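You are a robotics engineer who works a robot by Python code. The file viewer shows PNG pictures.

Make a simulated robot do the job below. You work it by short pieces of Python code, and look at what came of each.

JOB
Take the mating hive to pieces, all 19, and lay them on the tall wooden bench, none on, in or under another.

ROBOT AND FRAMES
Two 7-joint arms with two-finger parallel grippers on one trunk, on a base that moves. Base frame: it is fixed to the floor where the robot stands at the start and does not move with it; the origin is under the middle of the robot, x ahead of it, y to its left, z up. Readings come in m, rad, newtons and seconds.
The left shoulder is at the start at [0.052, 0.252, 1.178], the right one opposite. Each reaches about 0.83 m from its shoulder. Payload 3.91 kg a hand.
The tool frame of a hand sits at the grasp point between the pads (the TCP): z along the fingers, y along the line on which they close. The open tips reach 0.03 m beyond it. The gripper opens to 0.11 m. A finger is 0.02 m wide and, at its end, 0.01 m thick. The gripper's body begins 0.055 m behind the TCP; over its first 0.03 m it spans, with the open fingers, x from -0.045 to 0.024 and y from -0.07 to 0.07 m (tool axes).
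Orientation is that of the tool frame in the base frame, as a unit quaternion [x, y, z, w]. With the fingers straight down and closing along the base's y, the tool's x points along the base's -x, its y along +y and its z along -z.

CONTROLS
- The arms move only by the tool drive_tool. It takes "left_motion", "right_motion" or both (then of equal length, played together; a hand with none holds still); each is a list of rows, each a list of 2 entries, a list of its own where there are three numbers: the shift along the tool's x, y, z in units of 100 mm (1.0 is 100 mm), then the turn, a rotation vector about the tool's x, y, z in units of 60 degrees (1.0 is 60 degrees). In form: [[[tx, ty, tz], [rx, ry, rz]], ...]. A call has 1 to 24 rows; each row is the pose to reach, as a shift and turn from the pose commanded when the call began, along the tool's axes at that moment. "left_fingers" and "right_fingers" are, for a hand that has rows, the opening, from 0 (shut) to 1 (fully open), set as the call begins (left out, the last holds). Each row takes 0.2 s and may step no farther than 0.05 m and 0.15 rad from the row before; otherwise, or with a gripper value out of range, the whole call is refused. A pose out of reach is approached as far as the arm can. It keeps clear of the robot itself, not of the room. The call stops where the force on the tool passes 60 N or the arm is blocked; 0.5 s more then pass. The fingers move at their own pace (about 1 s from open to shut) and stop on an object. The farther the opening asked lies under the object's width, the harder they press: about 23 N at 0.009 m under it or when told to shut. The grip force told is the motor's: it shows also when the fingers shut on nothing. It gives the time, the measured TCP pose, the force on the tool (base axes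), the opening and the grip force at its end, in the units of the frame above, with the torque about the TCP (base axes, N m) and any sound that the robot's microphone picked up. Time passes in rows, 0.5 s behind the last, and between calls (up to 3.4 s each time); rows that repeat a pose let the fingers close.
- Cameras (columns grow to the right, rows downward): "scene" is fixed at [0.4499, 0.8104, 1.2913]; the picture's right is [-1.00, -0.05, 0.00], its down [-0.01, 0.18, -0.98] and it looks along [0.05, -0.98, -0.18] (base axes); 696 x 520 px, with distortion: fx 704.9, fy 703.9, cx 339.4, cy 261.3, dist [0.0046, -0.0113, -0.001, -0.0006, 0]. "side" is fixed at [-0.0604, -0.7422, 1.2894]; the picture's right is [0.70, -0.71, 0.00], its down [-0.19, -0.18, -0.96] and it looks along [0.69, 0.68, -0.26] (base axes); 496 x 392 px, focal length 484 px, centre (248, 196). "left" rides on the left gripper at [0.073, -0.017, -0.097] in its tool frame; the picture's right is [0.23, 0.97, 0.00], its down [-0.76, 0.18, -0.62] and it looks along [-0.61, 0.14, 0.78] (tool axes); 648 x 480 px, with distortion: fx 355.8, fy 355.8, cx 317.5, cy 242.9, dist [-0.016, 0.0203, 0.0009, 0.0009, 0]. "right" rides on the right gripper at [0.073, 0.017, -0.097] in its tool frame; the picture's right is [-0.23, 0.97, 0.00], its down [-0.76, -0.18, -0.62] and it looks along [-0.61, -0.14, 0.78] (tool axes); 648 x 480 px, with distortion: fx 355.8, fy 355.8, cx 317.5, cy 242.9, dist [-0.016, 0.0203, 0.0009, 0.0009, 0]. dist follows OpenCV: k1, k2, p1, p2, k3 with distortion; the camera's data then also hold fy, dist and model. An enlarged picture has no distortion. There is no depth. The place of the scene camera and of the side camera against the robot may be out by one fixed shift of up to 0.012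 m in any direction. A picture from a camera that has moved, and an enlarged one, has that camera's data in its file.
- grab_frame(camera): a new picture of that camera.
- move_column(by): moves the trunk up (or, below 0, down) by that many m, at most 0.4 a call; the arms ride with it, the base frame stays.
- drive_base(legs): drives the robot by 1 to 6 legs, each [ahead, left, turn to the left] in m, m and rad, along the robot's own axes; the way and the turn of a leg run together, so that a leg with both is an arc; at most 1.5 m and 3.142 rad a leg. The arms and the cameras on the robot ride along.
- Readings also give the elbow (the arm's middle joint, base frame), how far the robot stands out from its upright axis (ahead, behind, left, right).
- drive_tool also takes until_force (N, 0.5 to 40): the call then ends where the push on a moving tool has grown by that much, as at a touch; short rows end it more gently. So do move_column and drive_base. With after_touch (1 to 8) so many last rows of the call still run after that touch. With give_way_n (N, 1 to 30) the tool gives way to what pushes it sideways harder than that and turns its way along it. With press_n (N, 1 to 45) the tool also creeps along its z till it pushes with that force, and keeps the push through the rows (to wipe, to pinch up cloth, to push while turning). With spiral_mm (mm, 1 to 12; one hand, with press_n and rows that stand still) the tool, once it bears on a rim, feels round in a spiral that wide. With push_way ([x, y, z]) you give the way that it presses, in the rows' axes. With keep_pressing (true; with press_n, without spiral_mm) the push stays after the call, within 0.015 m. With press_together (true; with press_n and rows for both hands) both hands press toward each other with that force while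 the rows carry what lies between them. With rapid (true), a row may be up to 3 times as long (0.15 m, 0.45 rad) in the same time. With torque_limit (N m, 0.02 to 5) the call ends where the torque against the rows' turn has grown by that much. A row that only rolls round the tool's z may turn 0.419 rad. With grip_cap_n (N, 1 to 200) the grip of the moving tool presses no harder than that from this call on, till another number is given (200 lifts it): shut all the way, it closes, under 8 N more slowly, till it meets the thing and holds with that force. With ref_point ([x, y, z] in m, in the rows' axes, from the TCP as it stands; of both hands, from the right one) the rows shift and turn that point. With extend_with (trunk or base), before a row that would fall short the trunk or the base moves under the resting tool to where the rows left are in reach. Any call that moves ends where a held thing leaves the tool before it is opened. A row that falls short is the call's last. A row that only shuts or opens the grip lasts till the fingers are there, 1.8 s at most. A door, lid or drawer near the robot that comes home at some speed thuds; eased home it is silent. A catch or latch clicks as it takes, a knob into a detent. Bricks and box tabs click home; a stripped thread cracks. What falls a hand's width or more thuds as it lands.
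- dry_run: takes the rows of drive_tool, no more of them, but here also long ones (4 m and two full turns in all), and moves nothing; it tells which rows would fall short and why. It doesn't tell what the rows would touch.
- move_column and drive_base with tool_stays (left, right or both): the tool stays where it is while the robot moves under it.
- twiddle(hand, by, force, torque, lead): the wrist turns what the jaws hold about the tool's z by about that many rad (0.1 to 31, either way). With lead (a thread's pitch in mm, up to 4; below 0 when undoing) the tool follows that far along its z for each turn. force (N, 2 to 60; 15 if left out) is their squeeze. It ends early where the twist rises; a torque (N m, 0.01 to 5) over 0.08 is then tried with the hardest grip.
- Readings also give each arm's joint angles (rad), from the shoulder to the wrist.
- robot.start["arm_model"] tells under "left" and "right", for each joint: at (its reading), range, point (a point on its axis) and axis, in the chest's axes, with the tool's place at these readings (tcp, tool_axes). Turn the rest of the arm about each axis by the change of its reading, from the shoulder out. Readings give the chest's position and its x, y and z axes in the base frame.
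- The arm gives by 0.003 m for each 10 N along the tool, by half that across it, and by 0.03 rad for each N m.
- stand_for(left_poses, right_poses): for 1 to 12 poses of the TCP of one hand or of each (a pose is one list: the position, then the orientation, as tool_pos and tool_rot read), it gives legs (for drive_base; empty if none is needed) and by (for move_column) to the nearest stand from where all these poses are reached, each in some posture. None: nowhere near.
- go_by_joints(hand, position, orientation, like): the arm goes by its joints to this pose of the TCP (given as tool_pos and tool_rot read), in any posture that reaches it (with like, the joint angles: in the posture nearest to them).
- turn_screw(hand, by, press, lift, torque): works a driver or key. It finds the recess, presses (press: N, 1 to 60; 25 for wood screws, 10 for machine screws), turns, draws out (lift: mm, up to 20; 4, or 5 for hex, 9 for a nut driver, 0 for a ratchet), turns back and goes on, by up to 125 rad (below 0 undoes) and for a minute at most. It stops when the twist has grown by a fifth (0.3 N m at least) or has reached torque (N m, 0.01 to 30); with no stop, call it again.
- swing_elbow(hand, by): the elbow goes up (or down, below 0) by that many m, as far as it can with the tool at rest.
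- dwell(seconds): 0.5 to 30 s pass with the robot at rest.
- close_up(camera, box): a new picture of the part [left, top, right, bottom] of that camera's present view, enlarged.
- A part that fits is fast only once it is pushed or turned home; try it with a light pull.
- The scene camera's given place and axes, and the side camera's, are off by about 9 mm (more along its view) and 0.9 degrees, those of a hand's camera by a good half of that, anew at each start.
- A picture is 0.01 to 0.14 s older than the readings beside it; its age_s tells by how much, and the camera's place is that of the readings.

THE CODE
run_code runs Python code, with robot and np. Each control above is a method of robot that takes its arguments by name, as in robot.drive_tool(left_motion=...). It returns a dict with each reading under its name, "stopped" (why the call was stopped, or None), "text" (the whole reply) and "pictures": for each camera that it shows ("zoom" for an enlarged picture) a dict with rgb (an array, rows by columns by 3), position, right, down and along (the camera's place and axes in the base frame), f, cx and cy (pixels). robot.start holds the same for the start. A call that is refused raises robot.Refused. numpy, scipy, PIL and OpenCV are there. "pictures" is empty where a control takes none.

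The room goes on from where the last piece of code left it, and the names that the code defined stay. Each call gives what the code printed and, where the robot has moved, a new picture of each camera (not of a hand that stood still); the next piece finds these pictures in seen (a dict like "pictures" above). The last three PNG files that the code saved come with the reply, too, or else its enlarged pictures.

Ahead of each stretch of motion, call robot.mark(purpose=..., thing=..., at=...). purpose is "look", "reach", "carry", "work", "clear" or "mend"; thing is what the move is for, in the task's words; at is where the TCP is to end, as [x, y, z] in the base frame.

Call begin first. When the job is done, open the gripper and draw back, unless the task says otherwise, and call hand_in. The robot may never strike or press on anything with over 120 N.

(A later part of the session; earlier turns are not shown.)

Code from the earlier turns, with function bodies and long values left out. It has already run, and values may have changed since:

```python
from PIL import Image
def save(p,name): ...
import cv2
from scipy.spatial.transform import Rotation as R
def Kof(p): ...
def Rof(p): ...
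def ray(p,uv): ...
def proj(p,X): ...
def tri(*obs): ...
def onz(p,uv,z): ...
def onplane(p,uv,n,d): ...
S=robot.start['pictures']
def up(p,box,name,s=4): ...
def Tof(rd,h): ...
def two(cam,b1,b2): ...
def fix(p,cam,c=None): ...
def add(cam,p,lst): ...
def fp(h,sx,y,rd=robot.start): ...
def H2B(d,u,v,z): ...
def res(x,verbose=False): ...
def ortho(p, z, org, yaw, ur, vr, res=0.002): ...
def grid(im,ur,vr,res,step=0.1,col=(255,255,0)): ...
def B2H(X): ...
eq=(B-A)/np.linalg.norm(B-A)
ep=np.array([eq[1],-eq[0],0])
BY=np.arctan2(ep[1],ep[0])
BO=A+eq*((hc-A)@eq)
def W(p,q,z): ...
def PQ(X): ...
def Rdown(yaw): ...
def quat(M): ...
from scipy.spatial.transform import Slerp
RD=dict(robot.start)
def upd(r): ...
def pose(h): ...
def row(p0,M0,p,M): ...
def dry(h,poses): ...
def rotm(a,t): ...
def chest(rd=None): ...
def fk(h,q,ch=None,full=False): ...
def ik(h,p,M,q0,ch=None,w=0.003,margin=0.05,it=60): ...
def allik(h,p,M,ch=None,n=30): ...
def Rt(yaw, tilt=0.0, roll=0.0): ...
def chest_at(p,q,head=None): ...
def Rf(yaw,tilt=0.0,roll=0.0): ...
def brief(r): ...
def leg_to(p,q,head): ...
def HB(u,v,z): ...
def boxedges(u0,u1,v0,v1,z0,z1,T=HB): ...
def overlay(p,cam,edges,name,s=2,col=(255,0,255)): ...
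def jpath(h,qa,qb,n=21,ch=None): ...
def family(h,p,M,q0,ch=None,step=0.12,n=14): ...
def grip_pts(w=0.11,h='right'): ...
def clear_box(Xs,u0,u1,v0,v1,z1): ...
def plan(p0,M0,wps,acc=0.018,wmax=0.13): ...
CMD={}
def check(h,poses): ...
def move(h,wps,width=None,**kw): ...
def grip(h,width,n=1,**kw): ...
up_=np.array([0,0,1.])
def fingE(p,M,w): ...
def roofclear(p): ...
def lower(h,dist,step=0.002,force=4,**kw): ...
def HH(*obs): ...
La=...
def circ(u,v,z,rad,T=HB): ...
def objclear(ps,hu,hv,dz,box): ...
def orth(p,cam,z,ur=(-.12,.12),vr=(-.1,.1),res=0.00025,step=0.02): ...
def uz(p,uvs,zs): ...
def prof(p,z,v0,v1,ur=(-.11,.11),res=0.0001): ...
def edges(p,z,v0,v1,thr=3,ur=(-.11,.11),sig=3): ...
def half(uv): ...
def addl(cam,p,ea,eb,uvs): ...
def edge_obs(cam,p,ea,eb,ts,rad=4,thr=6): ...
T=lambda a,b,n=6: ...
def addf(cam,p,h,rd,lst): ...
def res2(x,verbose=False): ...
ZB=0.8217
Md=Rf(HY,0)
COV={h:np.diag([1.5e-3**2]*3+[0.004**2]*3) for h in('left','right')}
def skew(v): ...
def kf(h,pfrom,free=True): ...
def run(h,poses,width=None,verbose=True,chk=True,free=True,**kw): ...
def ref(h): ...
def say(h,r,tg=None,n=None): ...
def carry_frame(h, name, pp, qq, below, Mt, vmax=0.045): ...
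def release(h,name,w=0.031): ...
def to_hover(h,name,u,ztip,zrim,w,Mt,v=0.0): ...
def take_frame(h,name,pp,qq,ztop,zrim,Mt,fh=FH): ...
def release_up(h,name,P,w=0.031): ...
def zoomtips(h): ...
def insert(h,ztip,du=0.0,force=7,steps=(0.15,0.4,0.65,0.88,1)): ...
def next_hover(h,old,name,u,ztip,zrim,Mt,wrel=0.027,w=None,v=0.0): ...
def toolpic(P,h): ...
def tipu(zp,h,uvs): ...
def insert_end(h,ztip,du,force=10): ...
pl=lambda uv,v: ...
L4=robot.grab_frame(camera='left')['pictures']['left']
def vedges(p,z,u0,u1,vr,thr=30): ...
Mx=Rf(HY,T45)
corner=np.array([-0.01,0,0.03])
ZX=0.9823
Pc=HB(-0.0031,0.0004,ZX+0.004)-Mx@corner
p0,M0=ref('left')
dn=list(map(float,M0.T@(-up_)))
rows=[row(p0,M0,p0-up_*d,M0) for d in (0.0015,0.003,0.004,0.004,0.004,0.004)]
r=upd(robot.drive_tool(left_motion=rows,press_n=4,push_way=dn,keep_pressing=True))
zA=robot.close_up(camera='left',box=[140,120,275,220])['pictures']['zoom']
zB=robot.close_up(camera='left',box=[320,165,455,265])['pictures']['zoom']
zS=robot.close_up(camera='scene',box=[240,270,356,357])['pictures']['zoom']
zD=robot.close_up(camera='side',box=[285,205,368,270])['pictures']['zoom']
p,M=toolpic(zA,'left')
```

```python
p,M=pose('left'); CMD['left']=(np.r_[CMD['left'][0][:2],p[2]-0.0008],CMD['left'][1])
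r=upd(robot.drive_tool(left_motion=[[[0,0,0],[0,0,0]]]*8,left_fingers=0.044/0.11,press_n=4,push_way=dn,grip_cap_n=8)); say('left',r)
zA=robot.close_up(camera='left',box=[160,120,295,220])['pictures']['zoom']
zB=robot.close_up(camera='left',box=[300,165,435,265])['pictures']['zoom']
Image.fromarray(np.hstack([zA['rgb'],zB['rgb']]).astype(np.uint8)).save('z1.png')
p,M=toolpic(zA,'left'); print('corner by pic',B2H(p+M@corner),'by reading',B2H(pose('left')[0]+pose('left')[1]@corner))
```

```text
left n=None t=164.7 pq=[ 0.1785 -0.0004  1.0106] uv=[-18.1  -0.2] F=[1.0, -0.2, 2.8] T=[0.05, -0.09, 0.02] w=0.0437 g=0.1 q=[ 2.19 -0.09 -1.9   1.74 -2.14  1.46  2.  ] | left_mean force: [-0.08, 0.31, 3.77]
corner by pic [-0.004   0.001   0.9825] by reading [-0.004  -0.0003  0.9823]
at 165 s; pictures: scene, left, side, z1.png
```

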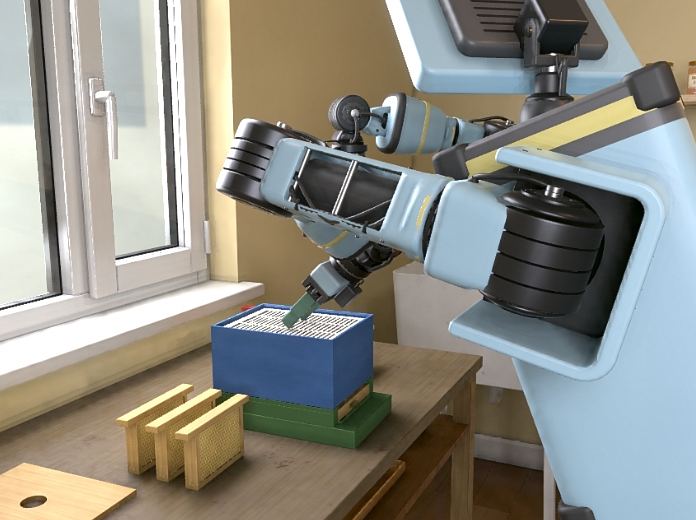

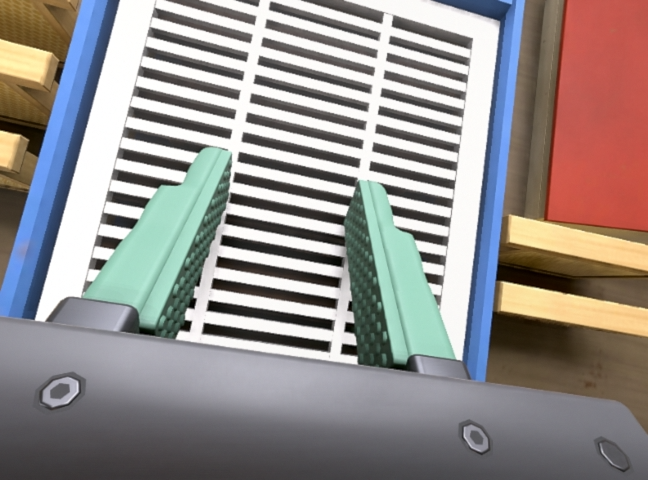

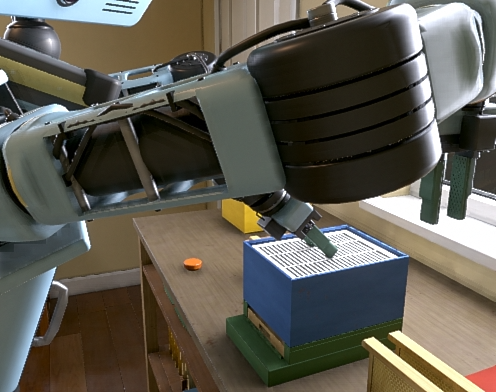

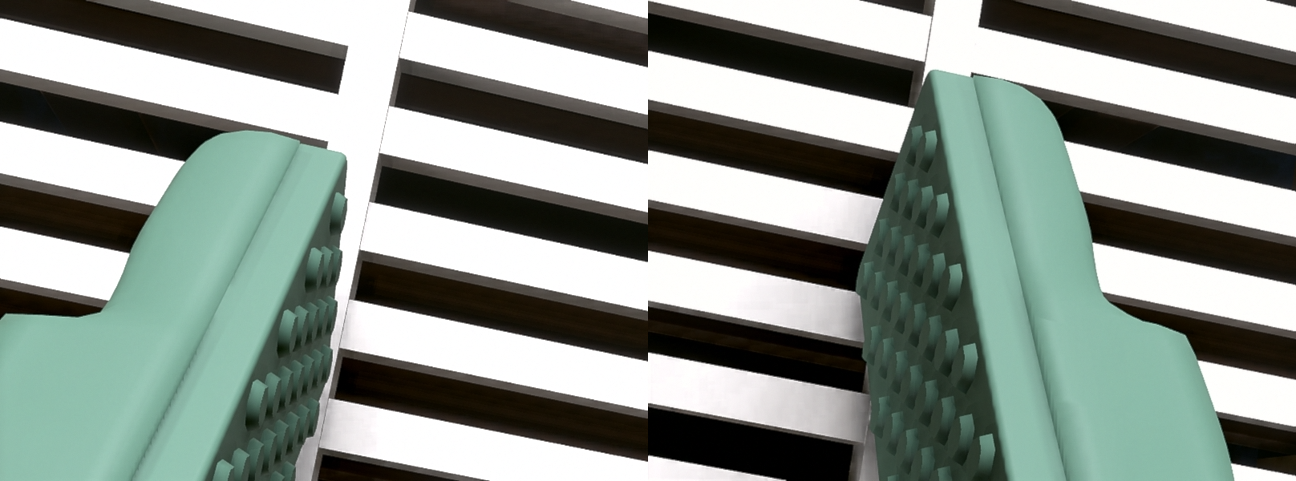

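```python
def front(P,cam,pp=0.0,qr=(-0.5,0.85),zr=(0.3,0.86),res=0.001):
    c=fix(P,cam); qs=np.arange(qr[1],qr[0],-res); zs=np.arange(zr[1],zr[0],-res); Z,Q=np.meshgrid(zs,qs,indexing='ij')
    X=BO+ep*pp+Q[...,None]*eq+Z[...,None]*up_; uv=proj(c,X.reshape(-1,3)).reshape(Z.shape+(2,)).astype(np.float32)
    dep=(X-c['position'])@c['along']; uv[dep<0.02]=-10
    im=cv2.remap(np.asarray(P['rgb']).astype(np.uint8),uv[...,0],uv[...,1],cv2.INTER_CUBIC)
    for z in np.arange(0.3,0.86,0.1): r_=int((zr[1]-z)/res); cv2.line(im,(0,r_),(40,r_),(255,255,0),1); cv2.putText(im,f'{z:.1f}',(2,r_-2),0,0.4,(255,255,0),1)
    for q_ in np.arange(-0.4,0.85,0.1): c_=int((qr[1]-q_)/res); cv2.line(im,(c_,0),(c_,20),(255,255,0),1); cv2.putText(im,f'{q_:.1f}',(c_+2,14),0,0.4,(255,255,0),1)
    return im
zF1=robot.close_up(camera='side',box=[115,200,300,392])['pictures']['zoom']
zF2=robot.close_up(camera='scene',box=[300,340,530,520])['pictures']['zoom']
save(zF1,'z1.png'); save(zF2,'z2.png')
Image.fromarray(np.vstack([front(S['right'],'right'),front(S['left'],'left')])).save('a.png')
```

```text
at 165 s; pictures: z1.png, z2.png, a.png
```

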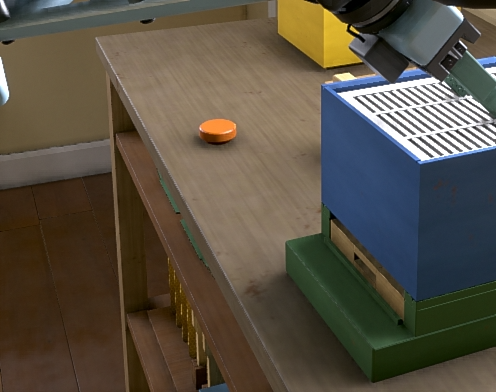

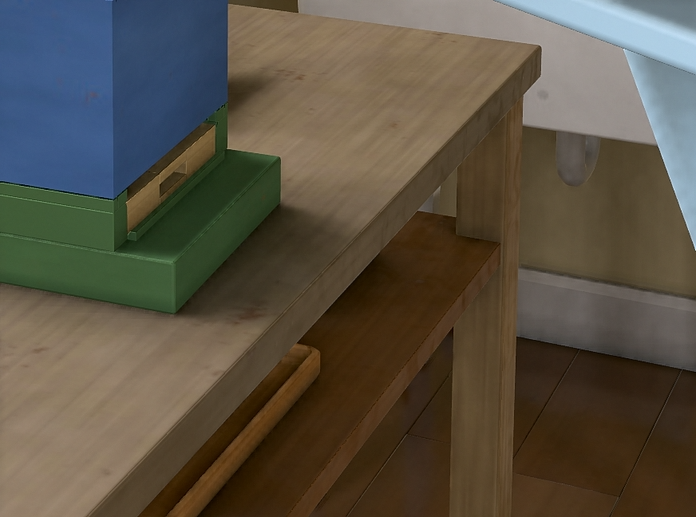

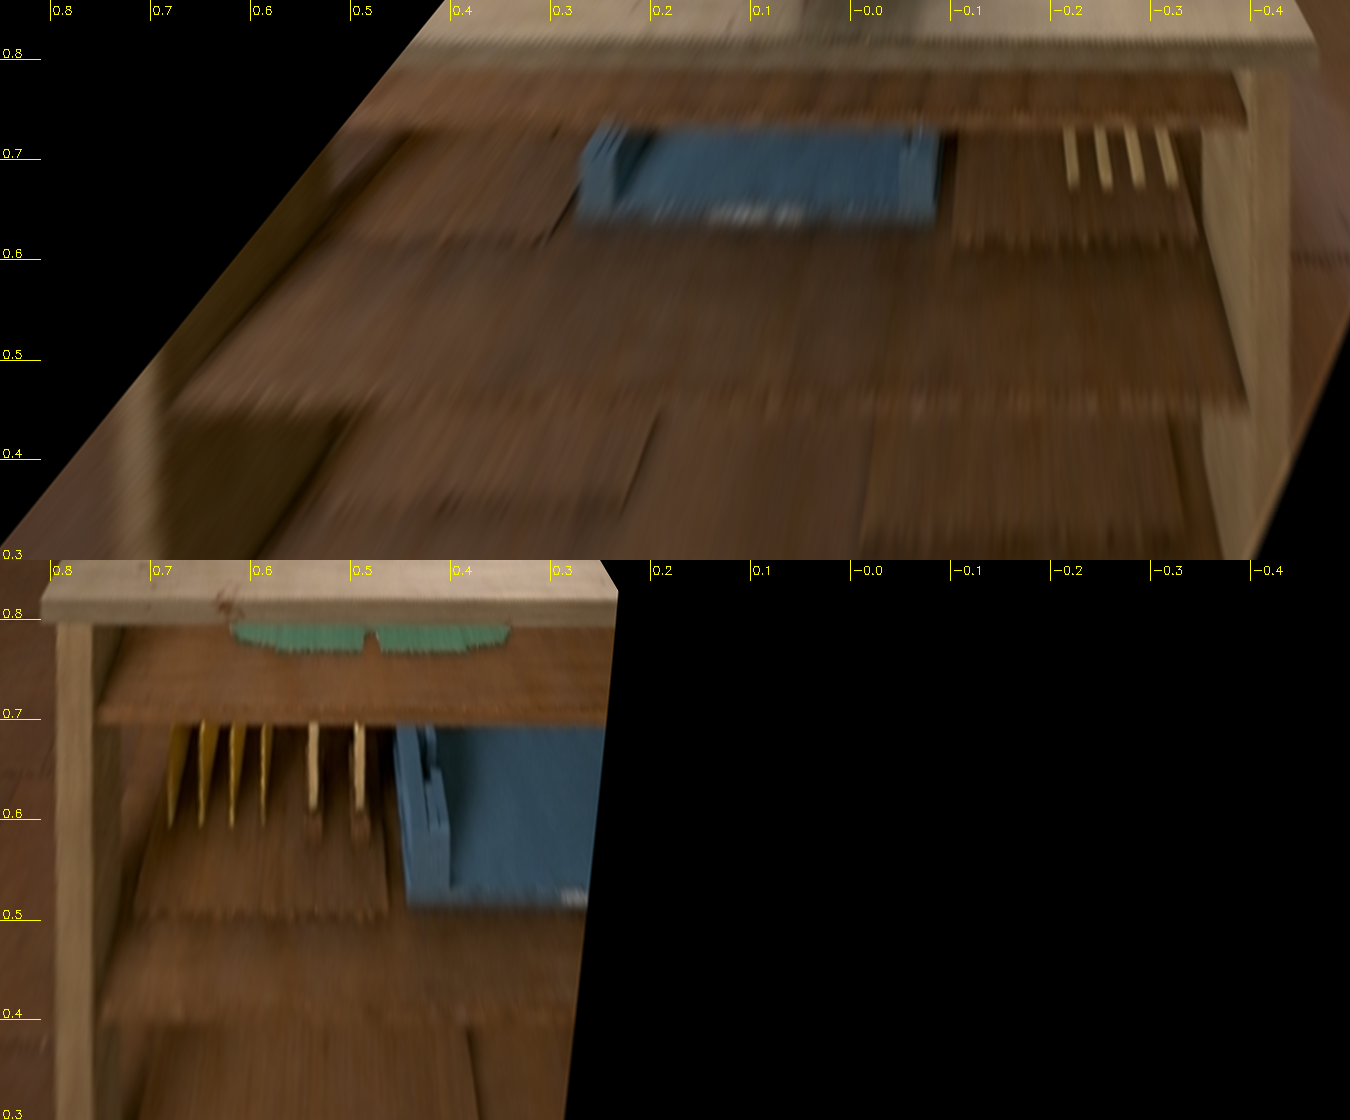

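```python
AL=np.radians(72); Mu=Rf(BY,np.pi/2+AL)
print(Mu.round(2))
QB=0.22; PB=0.028
def push_tcp(H,qb=QB,pb=PB): return W(pb-0.068,qb,ZB+H)-Mu@np.array([0.01,0,0.03])
print(PQ(push_tcp(0.033)))
r=robot.stand_for(left_poses=[list(push_tcp(H))+quat(Mu) for H in(-0.02,0.035)],right_poses=[list(W(PB+x,QB,0.965))+quat(Rf(BY,0)) for x in(0.03,-0.02)]); print(r['text'])
for pb_ in (-0.307,-0.39,-0.47):
  for dz in (0,-0.1):
    cp,cR=chest_at(pb_,0.0855); ch=(cp+up_*dz,cR)
    print('base',pb_,'dz',dz)
    for H in (-0.02,):
        sols=allik('left',push_tcp(H),Mu,ch,n=40)
        for q in sorted(sols,key=lambda q:q[2])[::max(1,len(sols)//7)]: print('  ',H,q.round(2),PQ(fk('left',q,ch,True)[2][3]).round(2))
```

```text
[[-0.87 -0.41  0.28]
 [ 0.39 -0.91 -0.13]
 [ 0.31  0.    0.95]]
[-0.0398  0.22    0.8231]
legs: [[0.0, 0.075, 0.0], [0.0, 0.0, 0.524]]
by: -0.2
base -0.307 dz 0
base -0.307 dz -0.1
   -0.02 [ 0.54  0.43 -1.32  1.41  0.61  1.96  2.09] [-0.2   0.45  0.77]
   -0.02 [ 0.54  0.43 -1.32  1.41  0.61  1.96  2.09] [-0.2   0.45  0.77]
   -0.02 [ 0.54  0.43 -1.32  1.41 -2.54 -1.96 -1.05] [-0.2   0.45  0.77]
   -0.02 [ 0.5   0.42 -1.25  1.41  0.57  1.93  2.14] [-0.21  0.45  0.77]
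   -0.02 [ 0.44  0.4  -1.14  1.41  0.52  1.9   2.2 ] [-0.23  0.44  0.76]
   -0.02 [ 0.36  0.36 -1.02  1.41 -2.69 -1.86 -0.87] [-0.25  0.43  0.76]
   -0.02 [ 0.33  0.34 -0.96  1.41 -2.73 -1.84 -0.83] [-0.26  0.42  0.76]
   -0.02 [ 0.26  0.28 -0.83  1.41 -2.81 -1.81 -0.74] [-0.28  0.41  0.75]
   -0.02 [ 0.08  0.04 -0.41  1.41  0.03  1.75  2.73] [-0.33  0.34  0.75]
   -0.02 [ 0.03 -0.11 -0.22  1.41 -0.12  1.75  2.91] [-0.35  0.29  0.76]
   -0.02 [ 0.01 -0.34  0.07  1.41  2.79 -1.81  0.01] [-0.34  0.23  0.78]
   -0.02 [ 0.01 -0.35  0.08  1.41  2.79 -1.82  0.02] [-0.34  0.23  0.78]
base -0.39 dz 0
base -0.39 dz -0.1
   -0.02 [ 0.71  0.36 -1.33  1.23  0.77  1.96  2.22] [-0.23  0.43  0.78]
   -0.02 [ 0.69  0.36 -1.28  1.23  0.74  1.94  2.24] [-0.24  0.43  0.77]
   -0.02 [ 0.66  0.35 -1.23  1.23  0.71  1.92  2.26] [-0.24  0.42  0.77]
   -0.02 [ 0.62  0.33 -1.16  1.23 -2.48 -1.89 -0.85] [-0.25  0.42  0.77]
   -0.02 [ 0.47  0.25 -0.87  1.23  0.47  1.8   2.45] [-0.29  0.4   0.75]
   -0.02 [ 0.42  0.2  -0.76  1.23 -2.75 -1.77 -0.62] [-0.31  0.38  0.75]
   -0.02 [ 0.41  0.18 -0.72  1.23 -2.79 -1.76 -0.6 ] [-0.31  0.38  0.75]
   -0.02 [ 0.25 -0.31  0.09  1.23  2.81 -1.75 -0.02] [-0.36  0.24  0.76]
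   -0.02 [ 0.25 -0.35  0.14  1.23  2.77 -1.76  0.01] [-0.35  0.23  0.76]
base -0.47 dz 0
base -0.47 dz -0.1
   -0.02 [ 0.84  0.24 -1.28  0.96  0.88  1.96  2.4 ] [-0.27  0.39  0.78]
   -0.02 [ 0.84  0.24 -1.28  0.96 -2.27 -1.96 -0.74] [-0.27  0.39  0.78]
   -0.02 [ 0.84  0.24 -1.28  0.96 -2.27 -1.96 -0.73] [-0.27  0.39  0.78]
   -0.02 [ 0.67  0.15 -0.85  0.96 -2.6  -1.82 -0.57] [-0.31  0.36  0.76]
   -0.02 [ 0.6   0.07 -0.62  0.96 -2.8  -1.77 -0.46] [-0.33  0.34  0.76]
   -0.02 [ 0.59  0.06 -0.6   0.96 -2.81 -1.77 -0.45] [-0.33  0.34  0.76]
   -0.02 [ 0.51 -0.3   0.17  0.95  2.79 -1.77 -0.04] [-0.35  0.24  0.77]
   -0.02 [ 0.52 -0.35  0.27  0.95  2.7  -1.79  0.01] [-0.35  0.23  0.77]
at 165 s; pictures: scene, side
```

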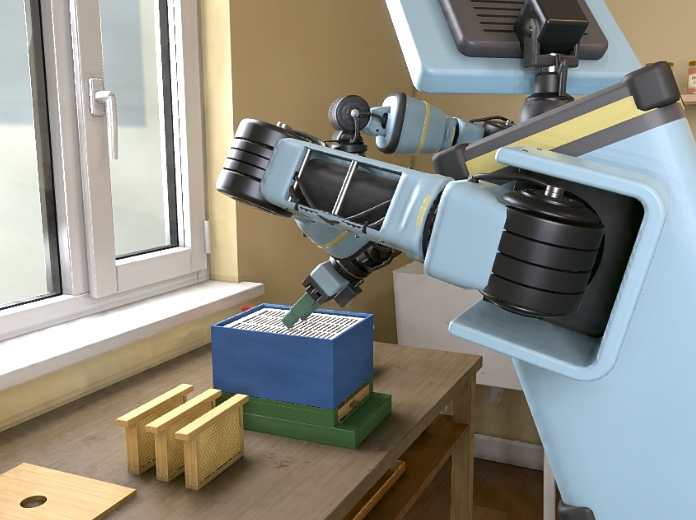

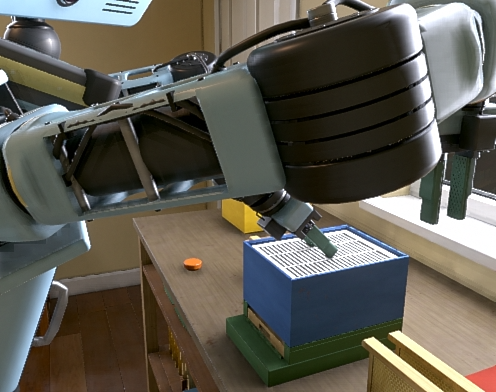

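```python
def floor_map(P,cam,z=0.0,pr=(-1.5,0.1),qr=(-0.6,1.5),res=0.003):
    return grid(ortho(fix(P,cam),z,BO[:2],BY,pr,qr,res),pr,qr,res,0.2)
ims=[floor_map(La,'left'),floor_map(S['left'],'left'),floor_map(L4,'left'),floor_map(S['side'],'side')]
Image.fromarray(np.vstack([np.hstack(ims[:2]),np.hstack(ims[2:])])).save('a.png')
# the picture taken after the board was laid
print('sheet corners',[PQ(onz(fix(La,'left'),uv,0)).round(2) for uv in [(145,237),(95,230),(143,290),(150,300)]])
```

```text
sheet corners [array([-0.98,  0.67,  0.  ]), array([-1.  ,  0.88,  0.  ]), array([-1.34,  0.68,  0.  ]), array([-1.41,  0.65,  0.  ])]
at 165 s; pictures: a.png
```

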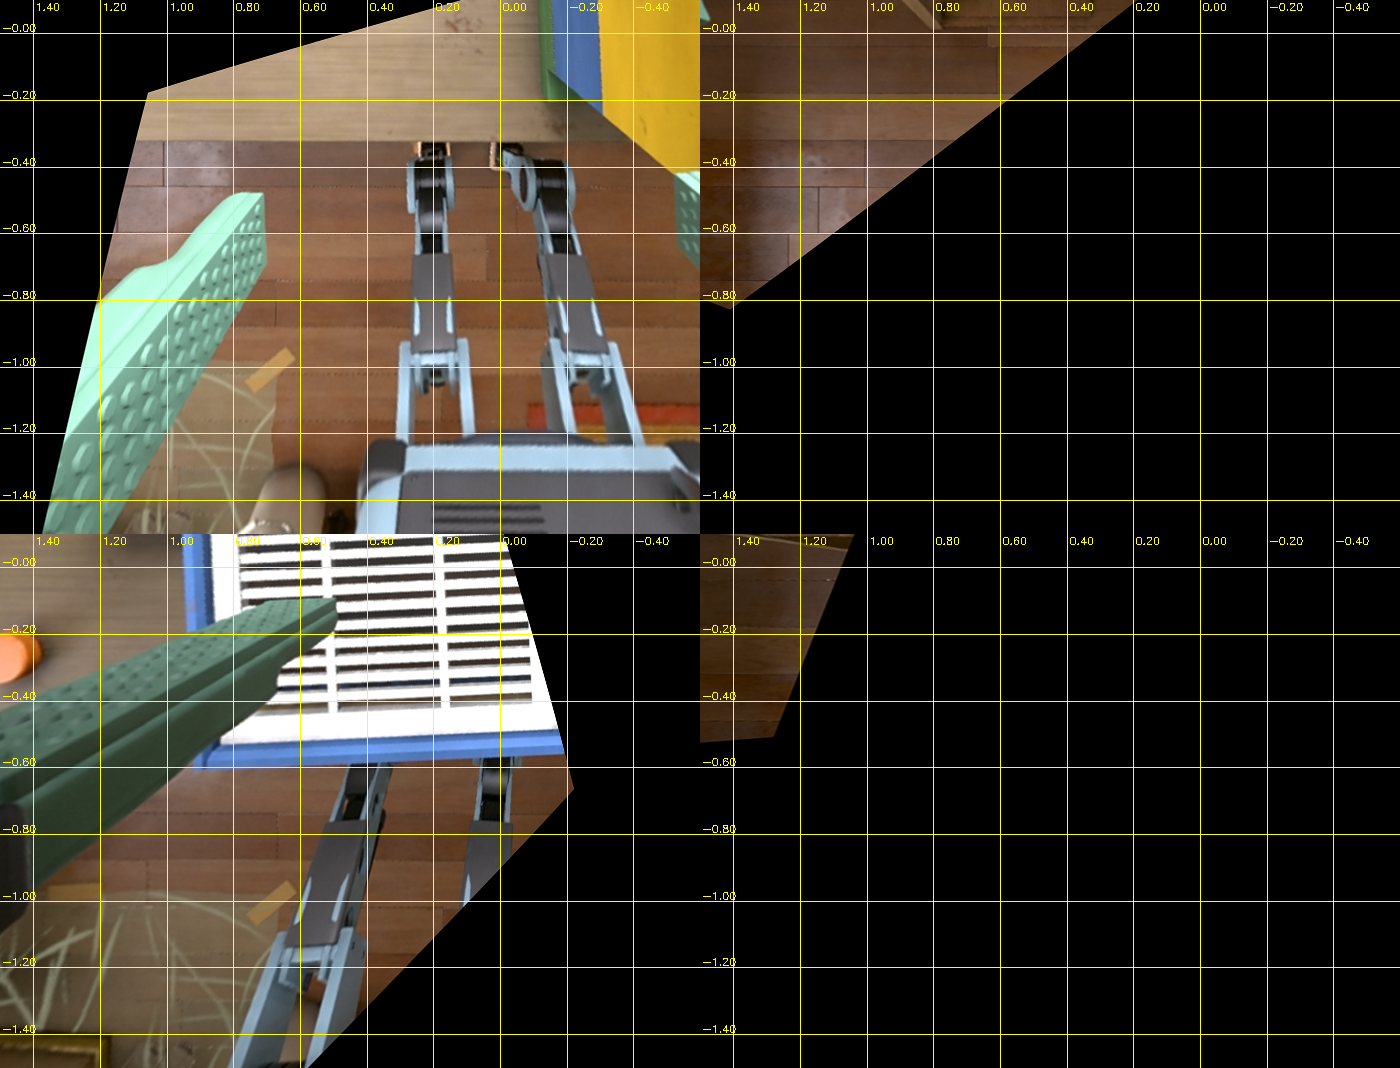

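```python
def pad(ps,n): 
    if len(ps)==n: return ps
    t=np.linspace(0,len(ps),n+1)[1:]; return t
def plan2(wl,wr,**kw):
    out={}; 
    for h,w in(('left',wl),('right',wr)): p0,M0=ref(h); out[h]=[(p0,M0)]+plan(p0,M0,w,**kw)
    n=max(len(v) for v in out.values())-1
    for h in out:
        ps=out[h]; m=len(ps)-1; t=np.linspace(0,m,n+1)[1:]; P=np.array([x[0] for x in ps]); sl=Slerp(np.arange(m+1),R.from_matrix(np.array([x[1] for x in ps])))
        out[h]=list(zip(np.stack([np.interp(t,np.arange(m+1),P[:,k]) for k in range(3)],1),sl(np.clip(t,0,m)).as_matrix()))
    return out['left'],out['right']
def rows2(pl,pr):
    a={}
    for h,ps in(('left',pl),('right',pr)): p0,M0=ref(h); a[h+'_motion']=[row(p0,M0,p,M) for p,M in ps]
    return a
def run2(pl,pr,wl=None,wr=None,chk=True,free=True,**kw):
    assert len(pl)==len(pr)<=24
    a=rows2(pl,pr); P0={h:ref(h)[0] for h in('left','right')}
    if chk:
        t=robot.dry_run(**a)['text']
        if 'every row is in reach' not in t: raise RuntimeError(t)
    if wl is not None: a['left_fingers']=wl/0.11
    if wr is not None: a['right_fingers']=wr/0.11
    r=upd(robot.drive_tool(**a,**kw))
    for h,ps in(('left',pl),('right',pr)):
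        if r['stopped']:
            p,M=pose(h); Pl=np.array([P0[h]]+[c[0] for c in ps]); best=None
            for j in range(len(ps)):
                d=Pl[j+1]-Pl[j]; t=np.clip((p-Pl[j])@d/max(d@d,1e-12),0,1); X=Pl[j]+t*d
                if best is None or np.linalg.norm(X-p)<best[0]: best=(np.linalg.norm(X-p),X,ps[j][1])
            CMD[h]=(best[1],best[2])
        else:
            CMD[h]=(np.array(ps[-1][0]),ps[-1][1]); kf(h,P0[h],free and np.linalg.norm(CMD[h][0]-P0[h])>0.01 and np.linalg.norm(r[h+'_ft_force'])<3)
        say(h,r,ps[-1],len(ps))
    return r
p,M=pose('left'); CMD['left']=(np.r_[CMD['left'][0][:2],p[2]-0.0008],CMD['left'][1]); COV['left'][:3,:3]+=np.eye(3)*1e-6
GL=HB(0.04,0.0818,ZX+0.03); GR=HB(-0.04,-0.0818,ZX+0.03)
p0,M0=ref('left')
pl,pr=plan2([(p0+up_*0.025,M0,0.02,(0.012,0.03)),(GL+up_*0.035,Md,0.04,(0.02,0.02)),(GL+up_*0.003,Md,0.012)],[(GR+up_*0.045,Md,0.04,(0.04,0.025)),(GR+up_*0.003,Md,0.012)])
print(len(pl),robot.dry_run(**rows2(pl,pr))['text'])
# gripper outline from the scene close-up at 45 degrees
c=fix(zS,'scene'); p,M=toolpic(zA,'left')
for uv,y in [((605,222),-0.0),((605,222),-0.03),((556,170),-0.03),((696,165),-0.03),((366,88),-0.07),((478,208),-0.07),((538,157),-0.06)]:
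    print(uv,y,(M.T@(onplane(c,uv,M[:,1],M[:,1]@p+y)-p)).round(3))
```

```text
19 every row is in reach
(605, 222) -0.0 [-0.042  0.    -0.053]
(605, 222) -0.03 [-0.045 -0.03  -0.068]
(556, 170) -0.03 [-0.026 -0.03  -0.068]
(696, 165) -0.03 [-0.051 -0.03  -0.099]
(366, 88) -0.07 [ 0.018 -0.07  -0.062]
(478, 208) -0.07 [-0.024 -0.07  -0.064]
(538, 157) -0.06 [-0.025 -0.06  -0.081]
at 165 s; pictures: scene, side
```

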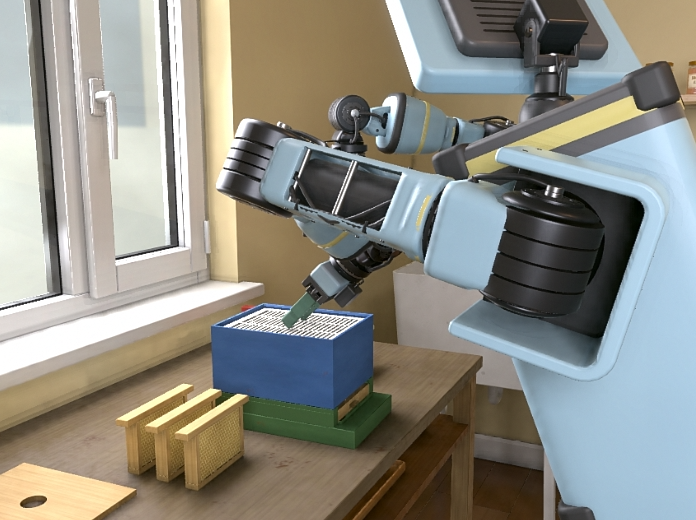

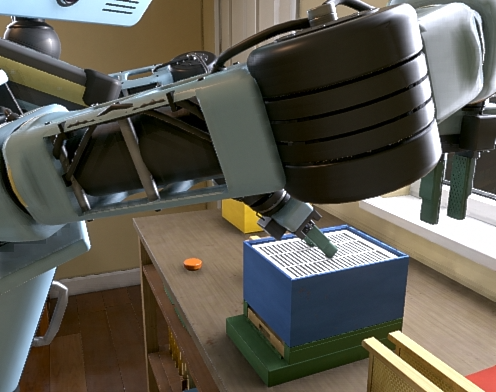

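```python
robot.mark(purpose='reach',thing='lower (blue) box, by both rims',at=list(GL))
r=run2(pl,pr,wl=0.022,wr=0.022,grip_cap_n=200)
zA=robot.close_up(camera='left',box=[220,130,370,241])['pictures']['zoom']; zB=robot.close_up(camera='right',box=[250,130,400,241])['pictures']['zoom']
Image.fromarray(np.hstack([zA['rgb'],zB['rgb']]).astype(np.uint8)).save('z1.png')
for z_,h in((zA,'left'),(zB,'right')): print(h,B2H(toolpic(z_,h)[0]))
```

```text
left n=19 t=168.9 pq=[0.2336 0.0844 1.0137] uv=[41.  81.8] F=[-0.7, 0.6, 0.1] T=[-0.01, -0.01, 0.03] w=0.0217 g=0.0 q=[ 2.05  0.12 -1.68  1.26 -1.45  1.52  1.18] err(u,v,z)=[ 1.   0.  -1.6] rot=[ 0.004  0.001 -0.002]
right n=19 t=168.9 pq=[ 0.1604 -0.083   1.0161] uv=[-40.1 -81.9] F=[-1.3, -0.9, 0.2] T=[0.02, 0.0, 0.0] w=0.022 g=0.1 q=[ 2.21  0.67 -1.84  1.88 -1.4   1.41  1.12] err(u,v,z)=[-0.1 -0.1  0.8] rot=[0.    0.    0.002]
left [0.0409 0.0826 1.0145]
right [-0.0404 -0.08    1.0173]
at 169 s; pictures: scene, right, left, side, z1.png
```

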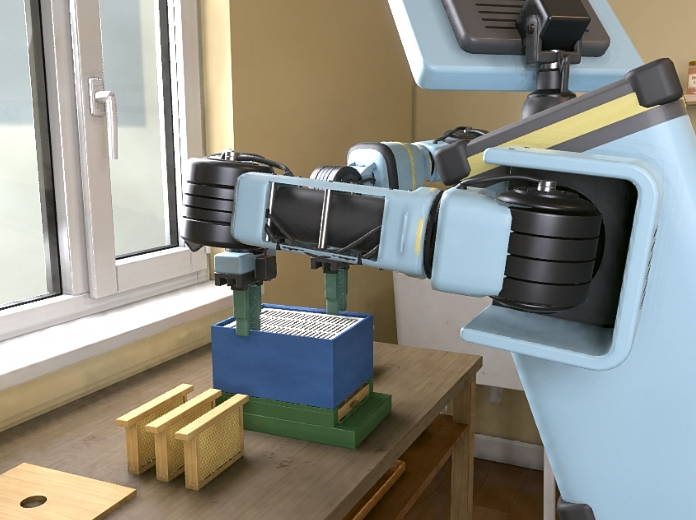

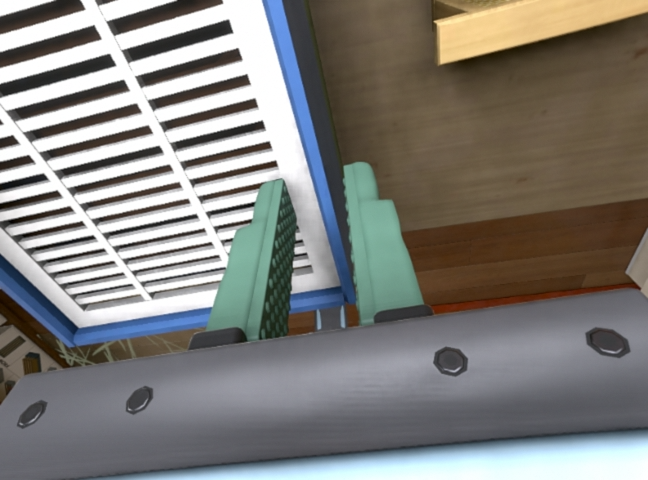

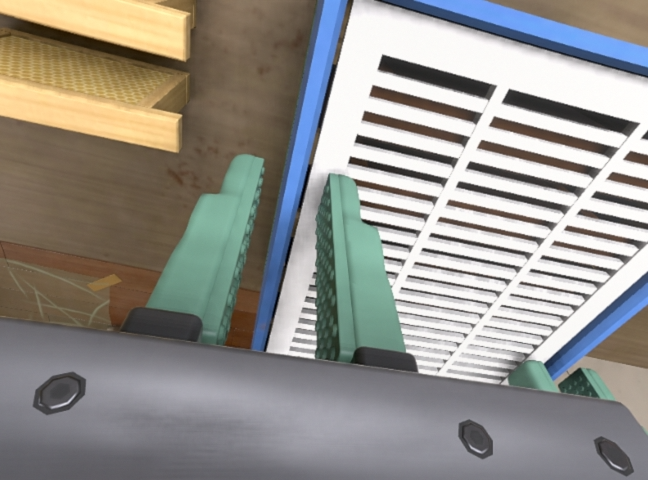

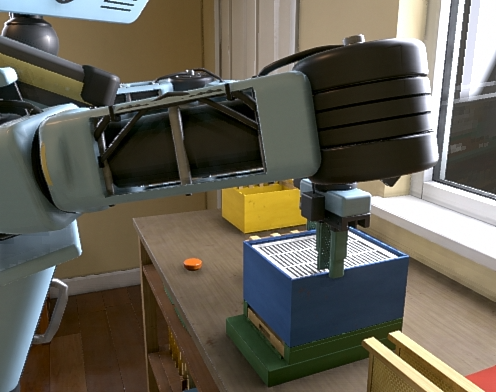

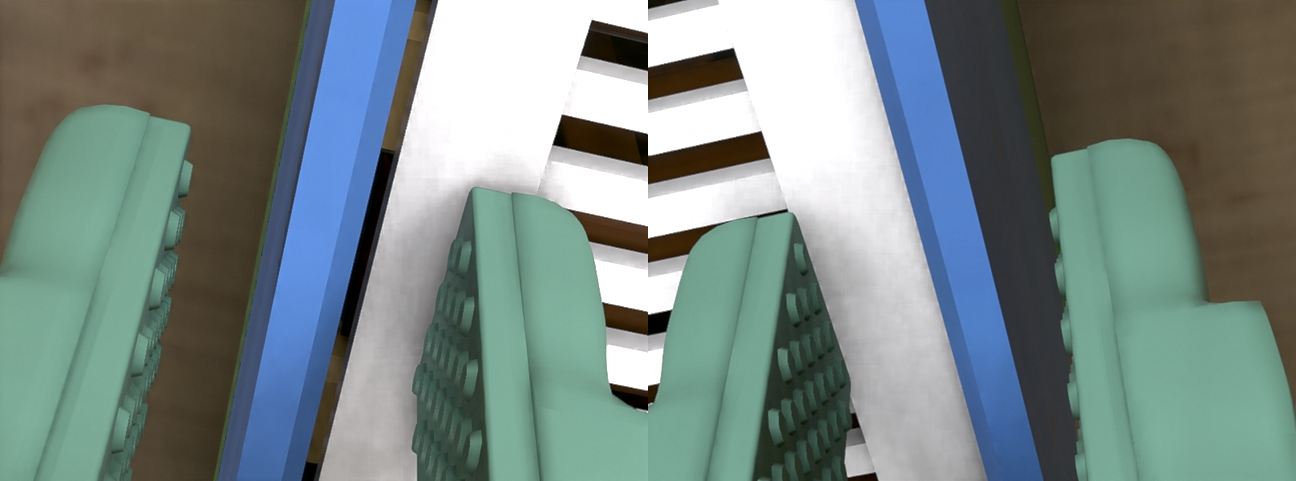

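```python
(l0,Ml0),(r0,Mr0)=ref('left'),ref('right'); print(l0[2],r0[2])
zt=ZX+0.03+0.0002
pl=[(np.r_[l0[:2],l0[2]+(zt-l0[2])*t],Ml0) for t in(.4,.75,1)]; pr=[(np.r_[r0[:2],r0[2]+(zt-0.0003-r0[2])*t],Mr0) for t in(.4,.75,1)]
r=run2(pl,pr,chk=False,free=False,until_force=6)
r=run2([ref('left')],[ref('right')],wl=0,wr=0,chk=False,free=False)
zA=robot.close_up(camera='left',box=[220,130,370,241])['pictures']['zoom']; zB=robot.close_up(camera='right',box=[250,130,400,241])['pictures']['zoom']
Image.fromarray(np.hstack([zA['rgb'],zB['rgb']]).astype(np.uint8)).save('z1.png')
for z_,h in((zA,'left'),(zB,'right')): print(h,B2H(toolpic(z_,h)[0]))
```

```text
1.0144239014527943 1.0155829067187248
left n=3 t=170.0 pq=[0.2335 0.0847 1.0128] uv=[40.9 82.1] F=[-0.4, 0.0, 0.4] T=[0.01, 0.01, -0.02] w=0.0217 g=0.0 q=[ 2.04  0.12 -1.68  1.26 -1.45  1.52  1.18] err(u,v,z)=[0.4 0.3 0.3] rot=[ 0.004  0.001 -0.002]
right n=3 t=170.0 pq=[ 0.161  -0.0832  1.0132] uv=[-39.5 -82.2] F=[-0.1, 0.1, 0.8] T=[-0.03, -0.05, -0.02] w=0.022 g=0.1 q=[ 2.2   0.67 -1.84  1.88 -1.41  1.4   1.12] err(u,v,z)=[ 0.5 -0.3  1. ] rot=[-0.    -0.     0.002]
left n=1 t=170.8 pq=[0.2335 0.0849 1.0129] uv=[40.9 82.3] F=[2.4, 0.3, -0.1] T=[0.01, 0.02, -0.05] w=0.0058 g=23.0 q=[ 2.04  0.12 -1.68  1.26 -1.45  1.52  1.18] err(u,v,z)=[0.4 0.5 0.4] rot=[ 0.004  0.001 -0.002] | left_mean force: [1.31, 0.37, 0.34]
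right n=1 t=170.8 pq=[ 0.1608 -0.0838  1.0132] uv=[-39.7 -82.8] F=[-1.4, -1.2, 0.3] T=[-0.11, 0.03, -0.05] w=0.0059 g=22.6 q=[ 2.2   0.67 -1.84  1.88 -1.41  1.4   1.12] err(u,v,z)=[ 0.3 -0.9  1. ] rot=[-0.002  0.     0.   ] | right_mean force: [-1.14, -0.94, 0.26]
left [0.0399 0.0823 1.0126]
right [-0.0391 -0.0821  1.014 ]
at 171 s; pictures: scene, right, left, side, z1.png
```

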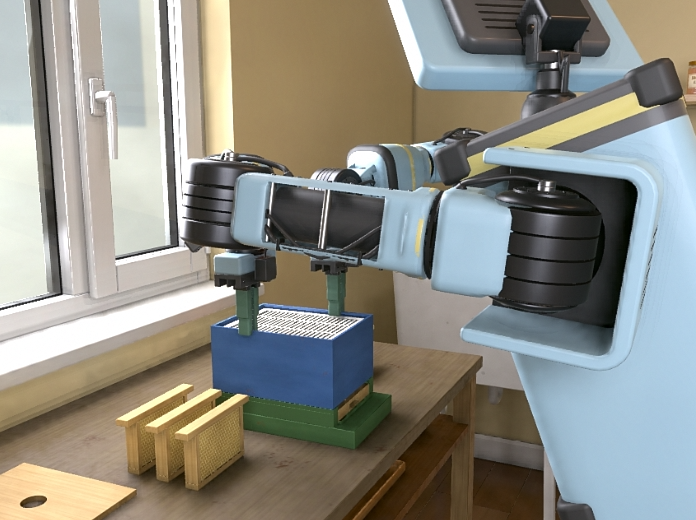

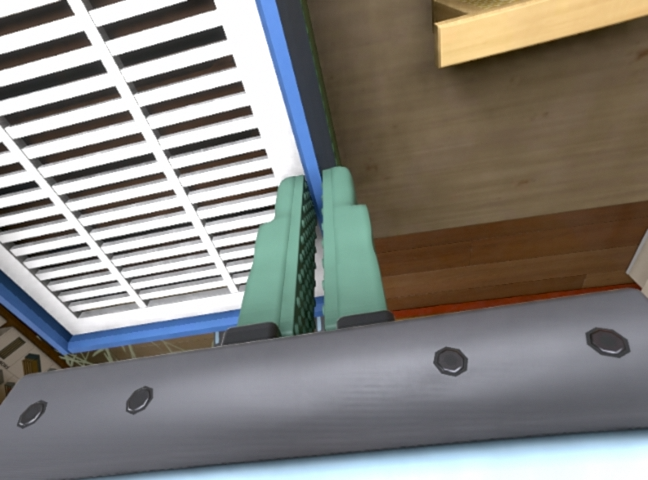

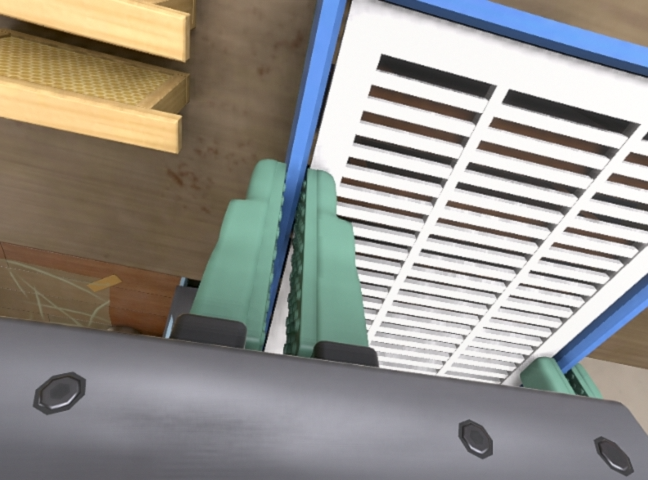

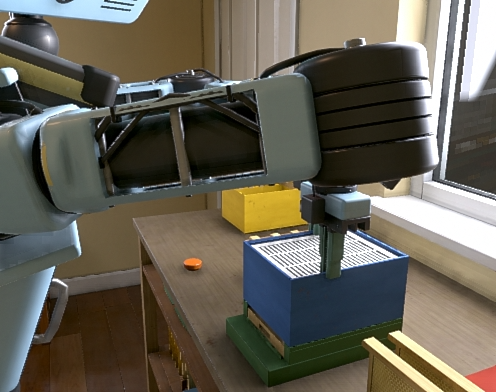

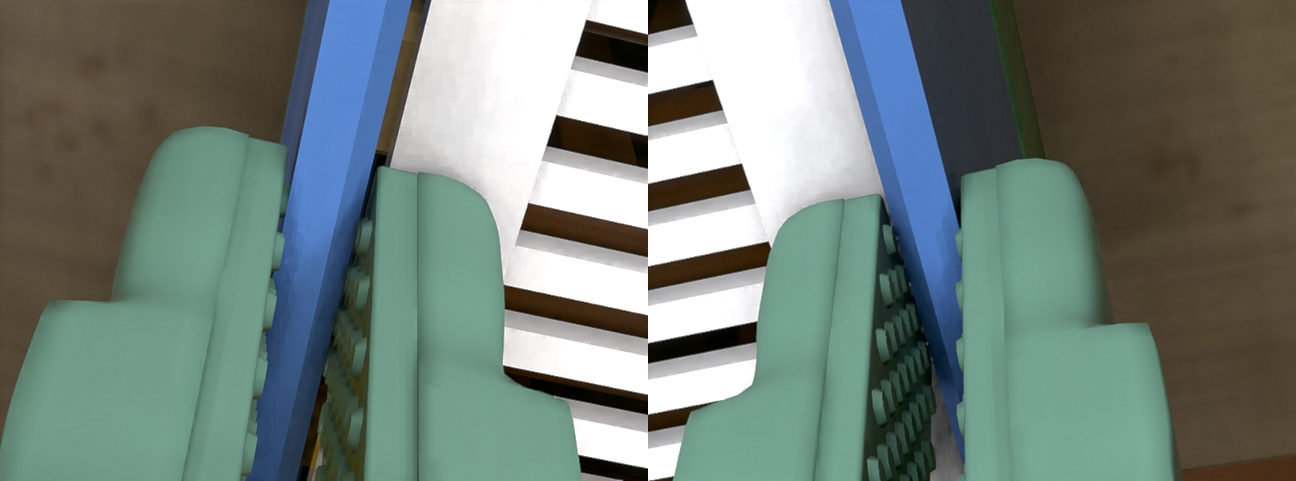

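```python
(l0,Ml0),(r0,Mr0)=ref('left'),ref('right')
robot.mark(purpose='carry',thing='lower (blue) box, to overhang the bench edge',at=list(W(0.066,0.302,0.961)))
ds=(0.001,0.003,0.006,0.010,0.014,0.018,0.021,0.022)
r=run2([(l0+up_*d,Ml0) for d in ds],[(r0+up_*d,Mr0) for d in ds],free=False,until_force=18)
zA2=robot.close_up(camera='left',box=[220,130,370,241])['pictures']['zoom']; zB2=robot.close_up(camera='right',box=[250,130,400,241])['pictures']['zoom']
Image.fromarray(np.hstack([zA2['rgb'],zB2['rgb']]).astype(np.uint8)).save('z1.png')
zS=robot.close_up(camera='scene',box=[200,280,410,437])['pictures']['zoom']; save(zS,'z2.png')
zD=robot.close_up(camera='side',box=[215,225,420,387])['pictures']['zoom']; save(zD,'z3.png')
```

```text
left n=8 t=172.7 pq=[0.2318 0.0843 1.0328] uv=[39.1 81.9] F=[2.0, 2.2, -4.8] T=[-0.01, -0.04, -0.03] w=0.0058 g=23.3 q=[ 2.07  0.12 -1.66  1.26 -1.43  1.55  1.18] err(u,v,z)=[-1.4  0.1 -1.7] rot=[ 0.004  0.001 -0.002]
right n=8 t=172.7 pq=[ 0.1612 -0.0828  1.0328] uv=[-39.3 -81.7] F=[-0.8, -1.3, -4.2] T=[0.02, 0.0, -0.04] w=0.0059 g=23.1 q=[ 2.23  0.68 -1.82  1.88 -1.38  1.44  1.11] err(u,v,z)=[ 0.7  0.1 -1.4] rot=[-0.002  0.002  0.   ]
at 173 s; pictures: scene, right, left, side, z1.png, z2.png, z3.png
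```

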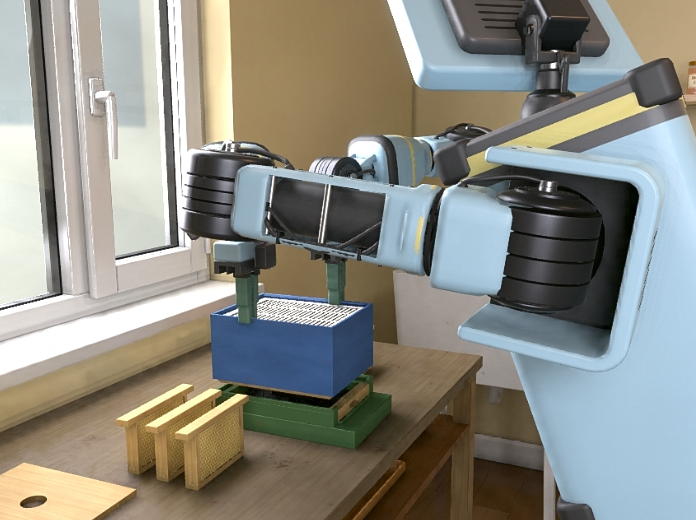

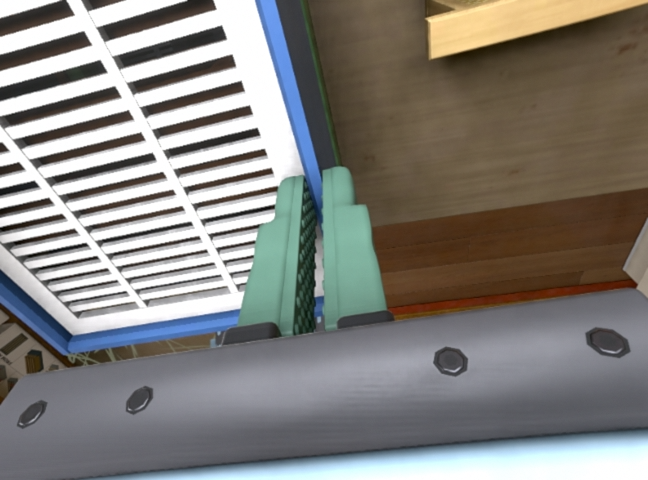

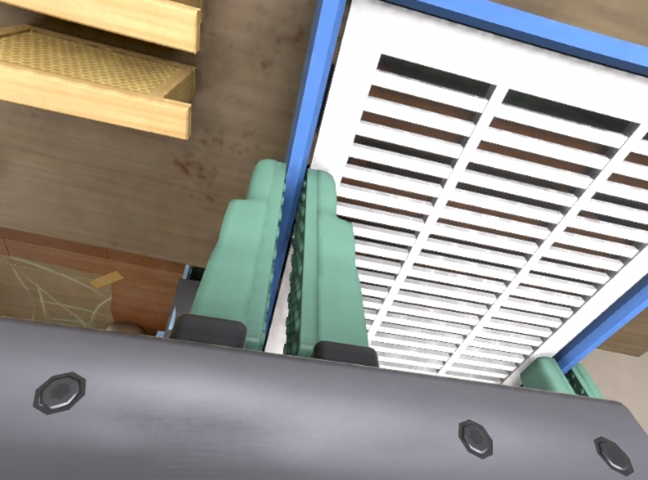

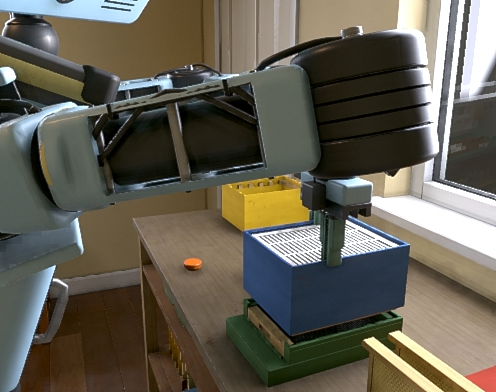

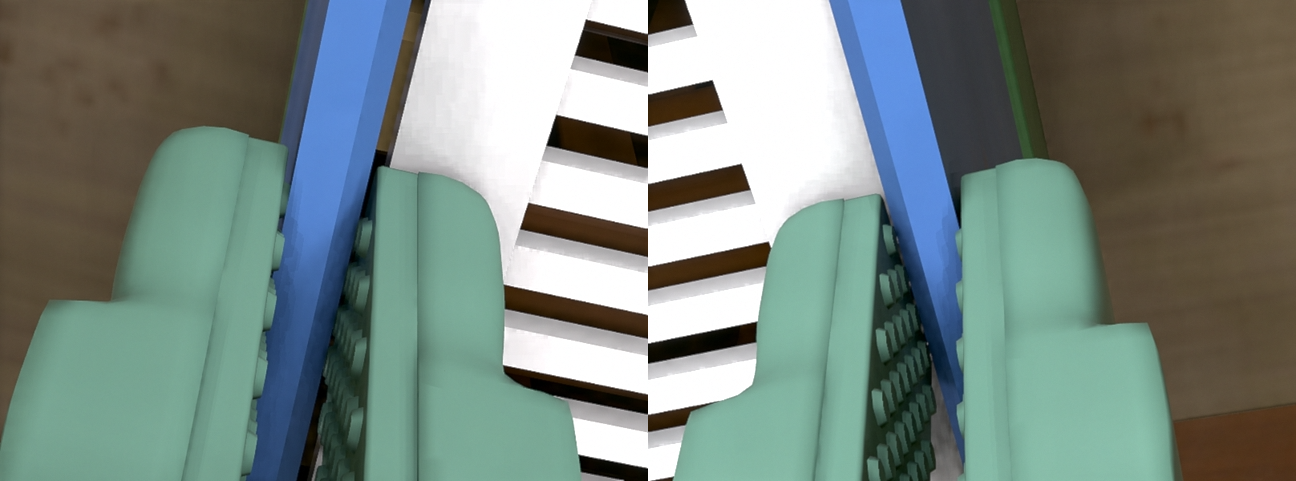

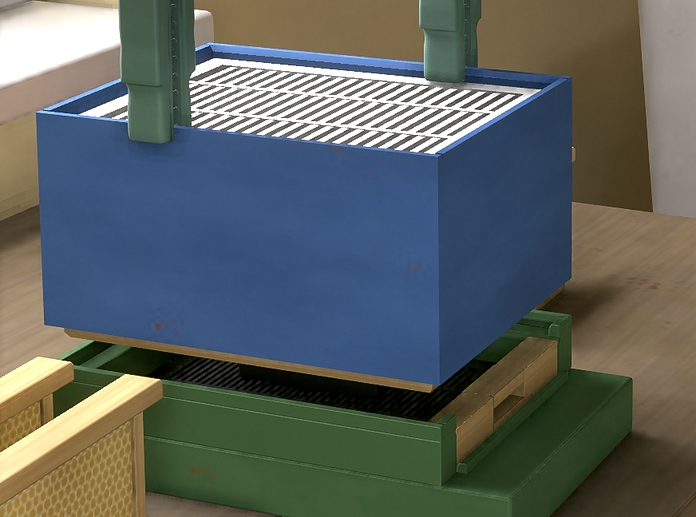

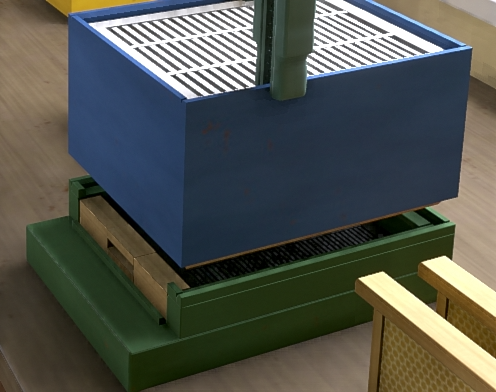

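```python
def base_move(p,q,head=None,**kw):
    head=RD['robot x, y, heading'][2] if head is None else head
    b0=np.array(RD['robot x, y, heading']); lg=leg_to(p,q,head)
    r=upd(robot.drive_base(legs=[lg],**kw)); b1=np.array(RD['robot x, y, heading']); Z=R.from_euler('z',b1[2]-b0[2]).as_matrix()
    for h in('left','right'):
        pc,Mc=CMD[h]; CMD[h]=(np.r_[b1[:2],0]+Z@(pc-np.r_[b0[:2],0]),Z@Mc); COV[h]=COV[h]+np.diag([0.8e-3**2]*3+[0.002**2]*3)
        say(h,r,CMD[h]); kf(h,CMD[h][0],True)
    print('base',PQ([b1[0],b1[1],0]).round(4),b1[2]-BY,r['stopped']); return r
r=base_move(-0.472,0.13)
```

```text
left n=None t=174.8 pq=[0.0658 0.1283 1.0324] uv=[-124.5  133.6] F=[2.2, 3.0, -4.9] T=[0.04, -0.03, 0.03] w=0.0058 g=23.0 q=[ 2.07  0.12 -1.66  1.26 -1.43  1.55  1.18] err(u,v,z)=[-2.1  1.3 -2.1] rot=[ 0.006  0.001 -0.003]
right n=None t=174.8 pq=[-0.0055 -0.0401  1.032 ] uv=[-203.8  -31.2] F=[-2.1, -1.7, -4.3] T=[-0.04, 0.04, -0.05] w=0.0059 g=23.4 q=[ 2.23  0.68 -1.82  1.88 -1.38  1.44  1.11] err(u,v,z)=[-1.   0.2 -2.2] rot=[-0.002  0.002 -0.001]
base [-0.4723  0.1278  0.    ] -0.0031831270802189504 None
at 175 s; pictures: scene, right, left, side
```

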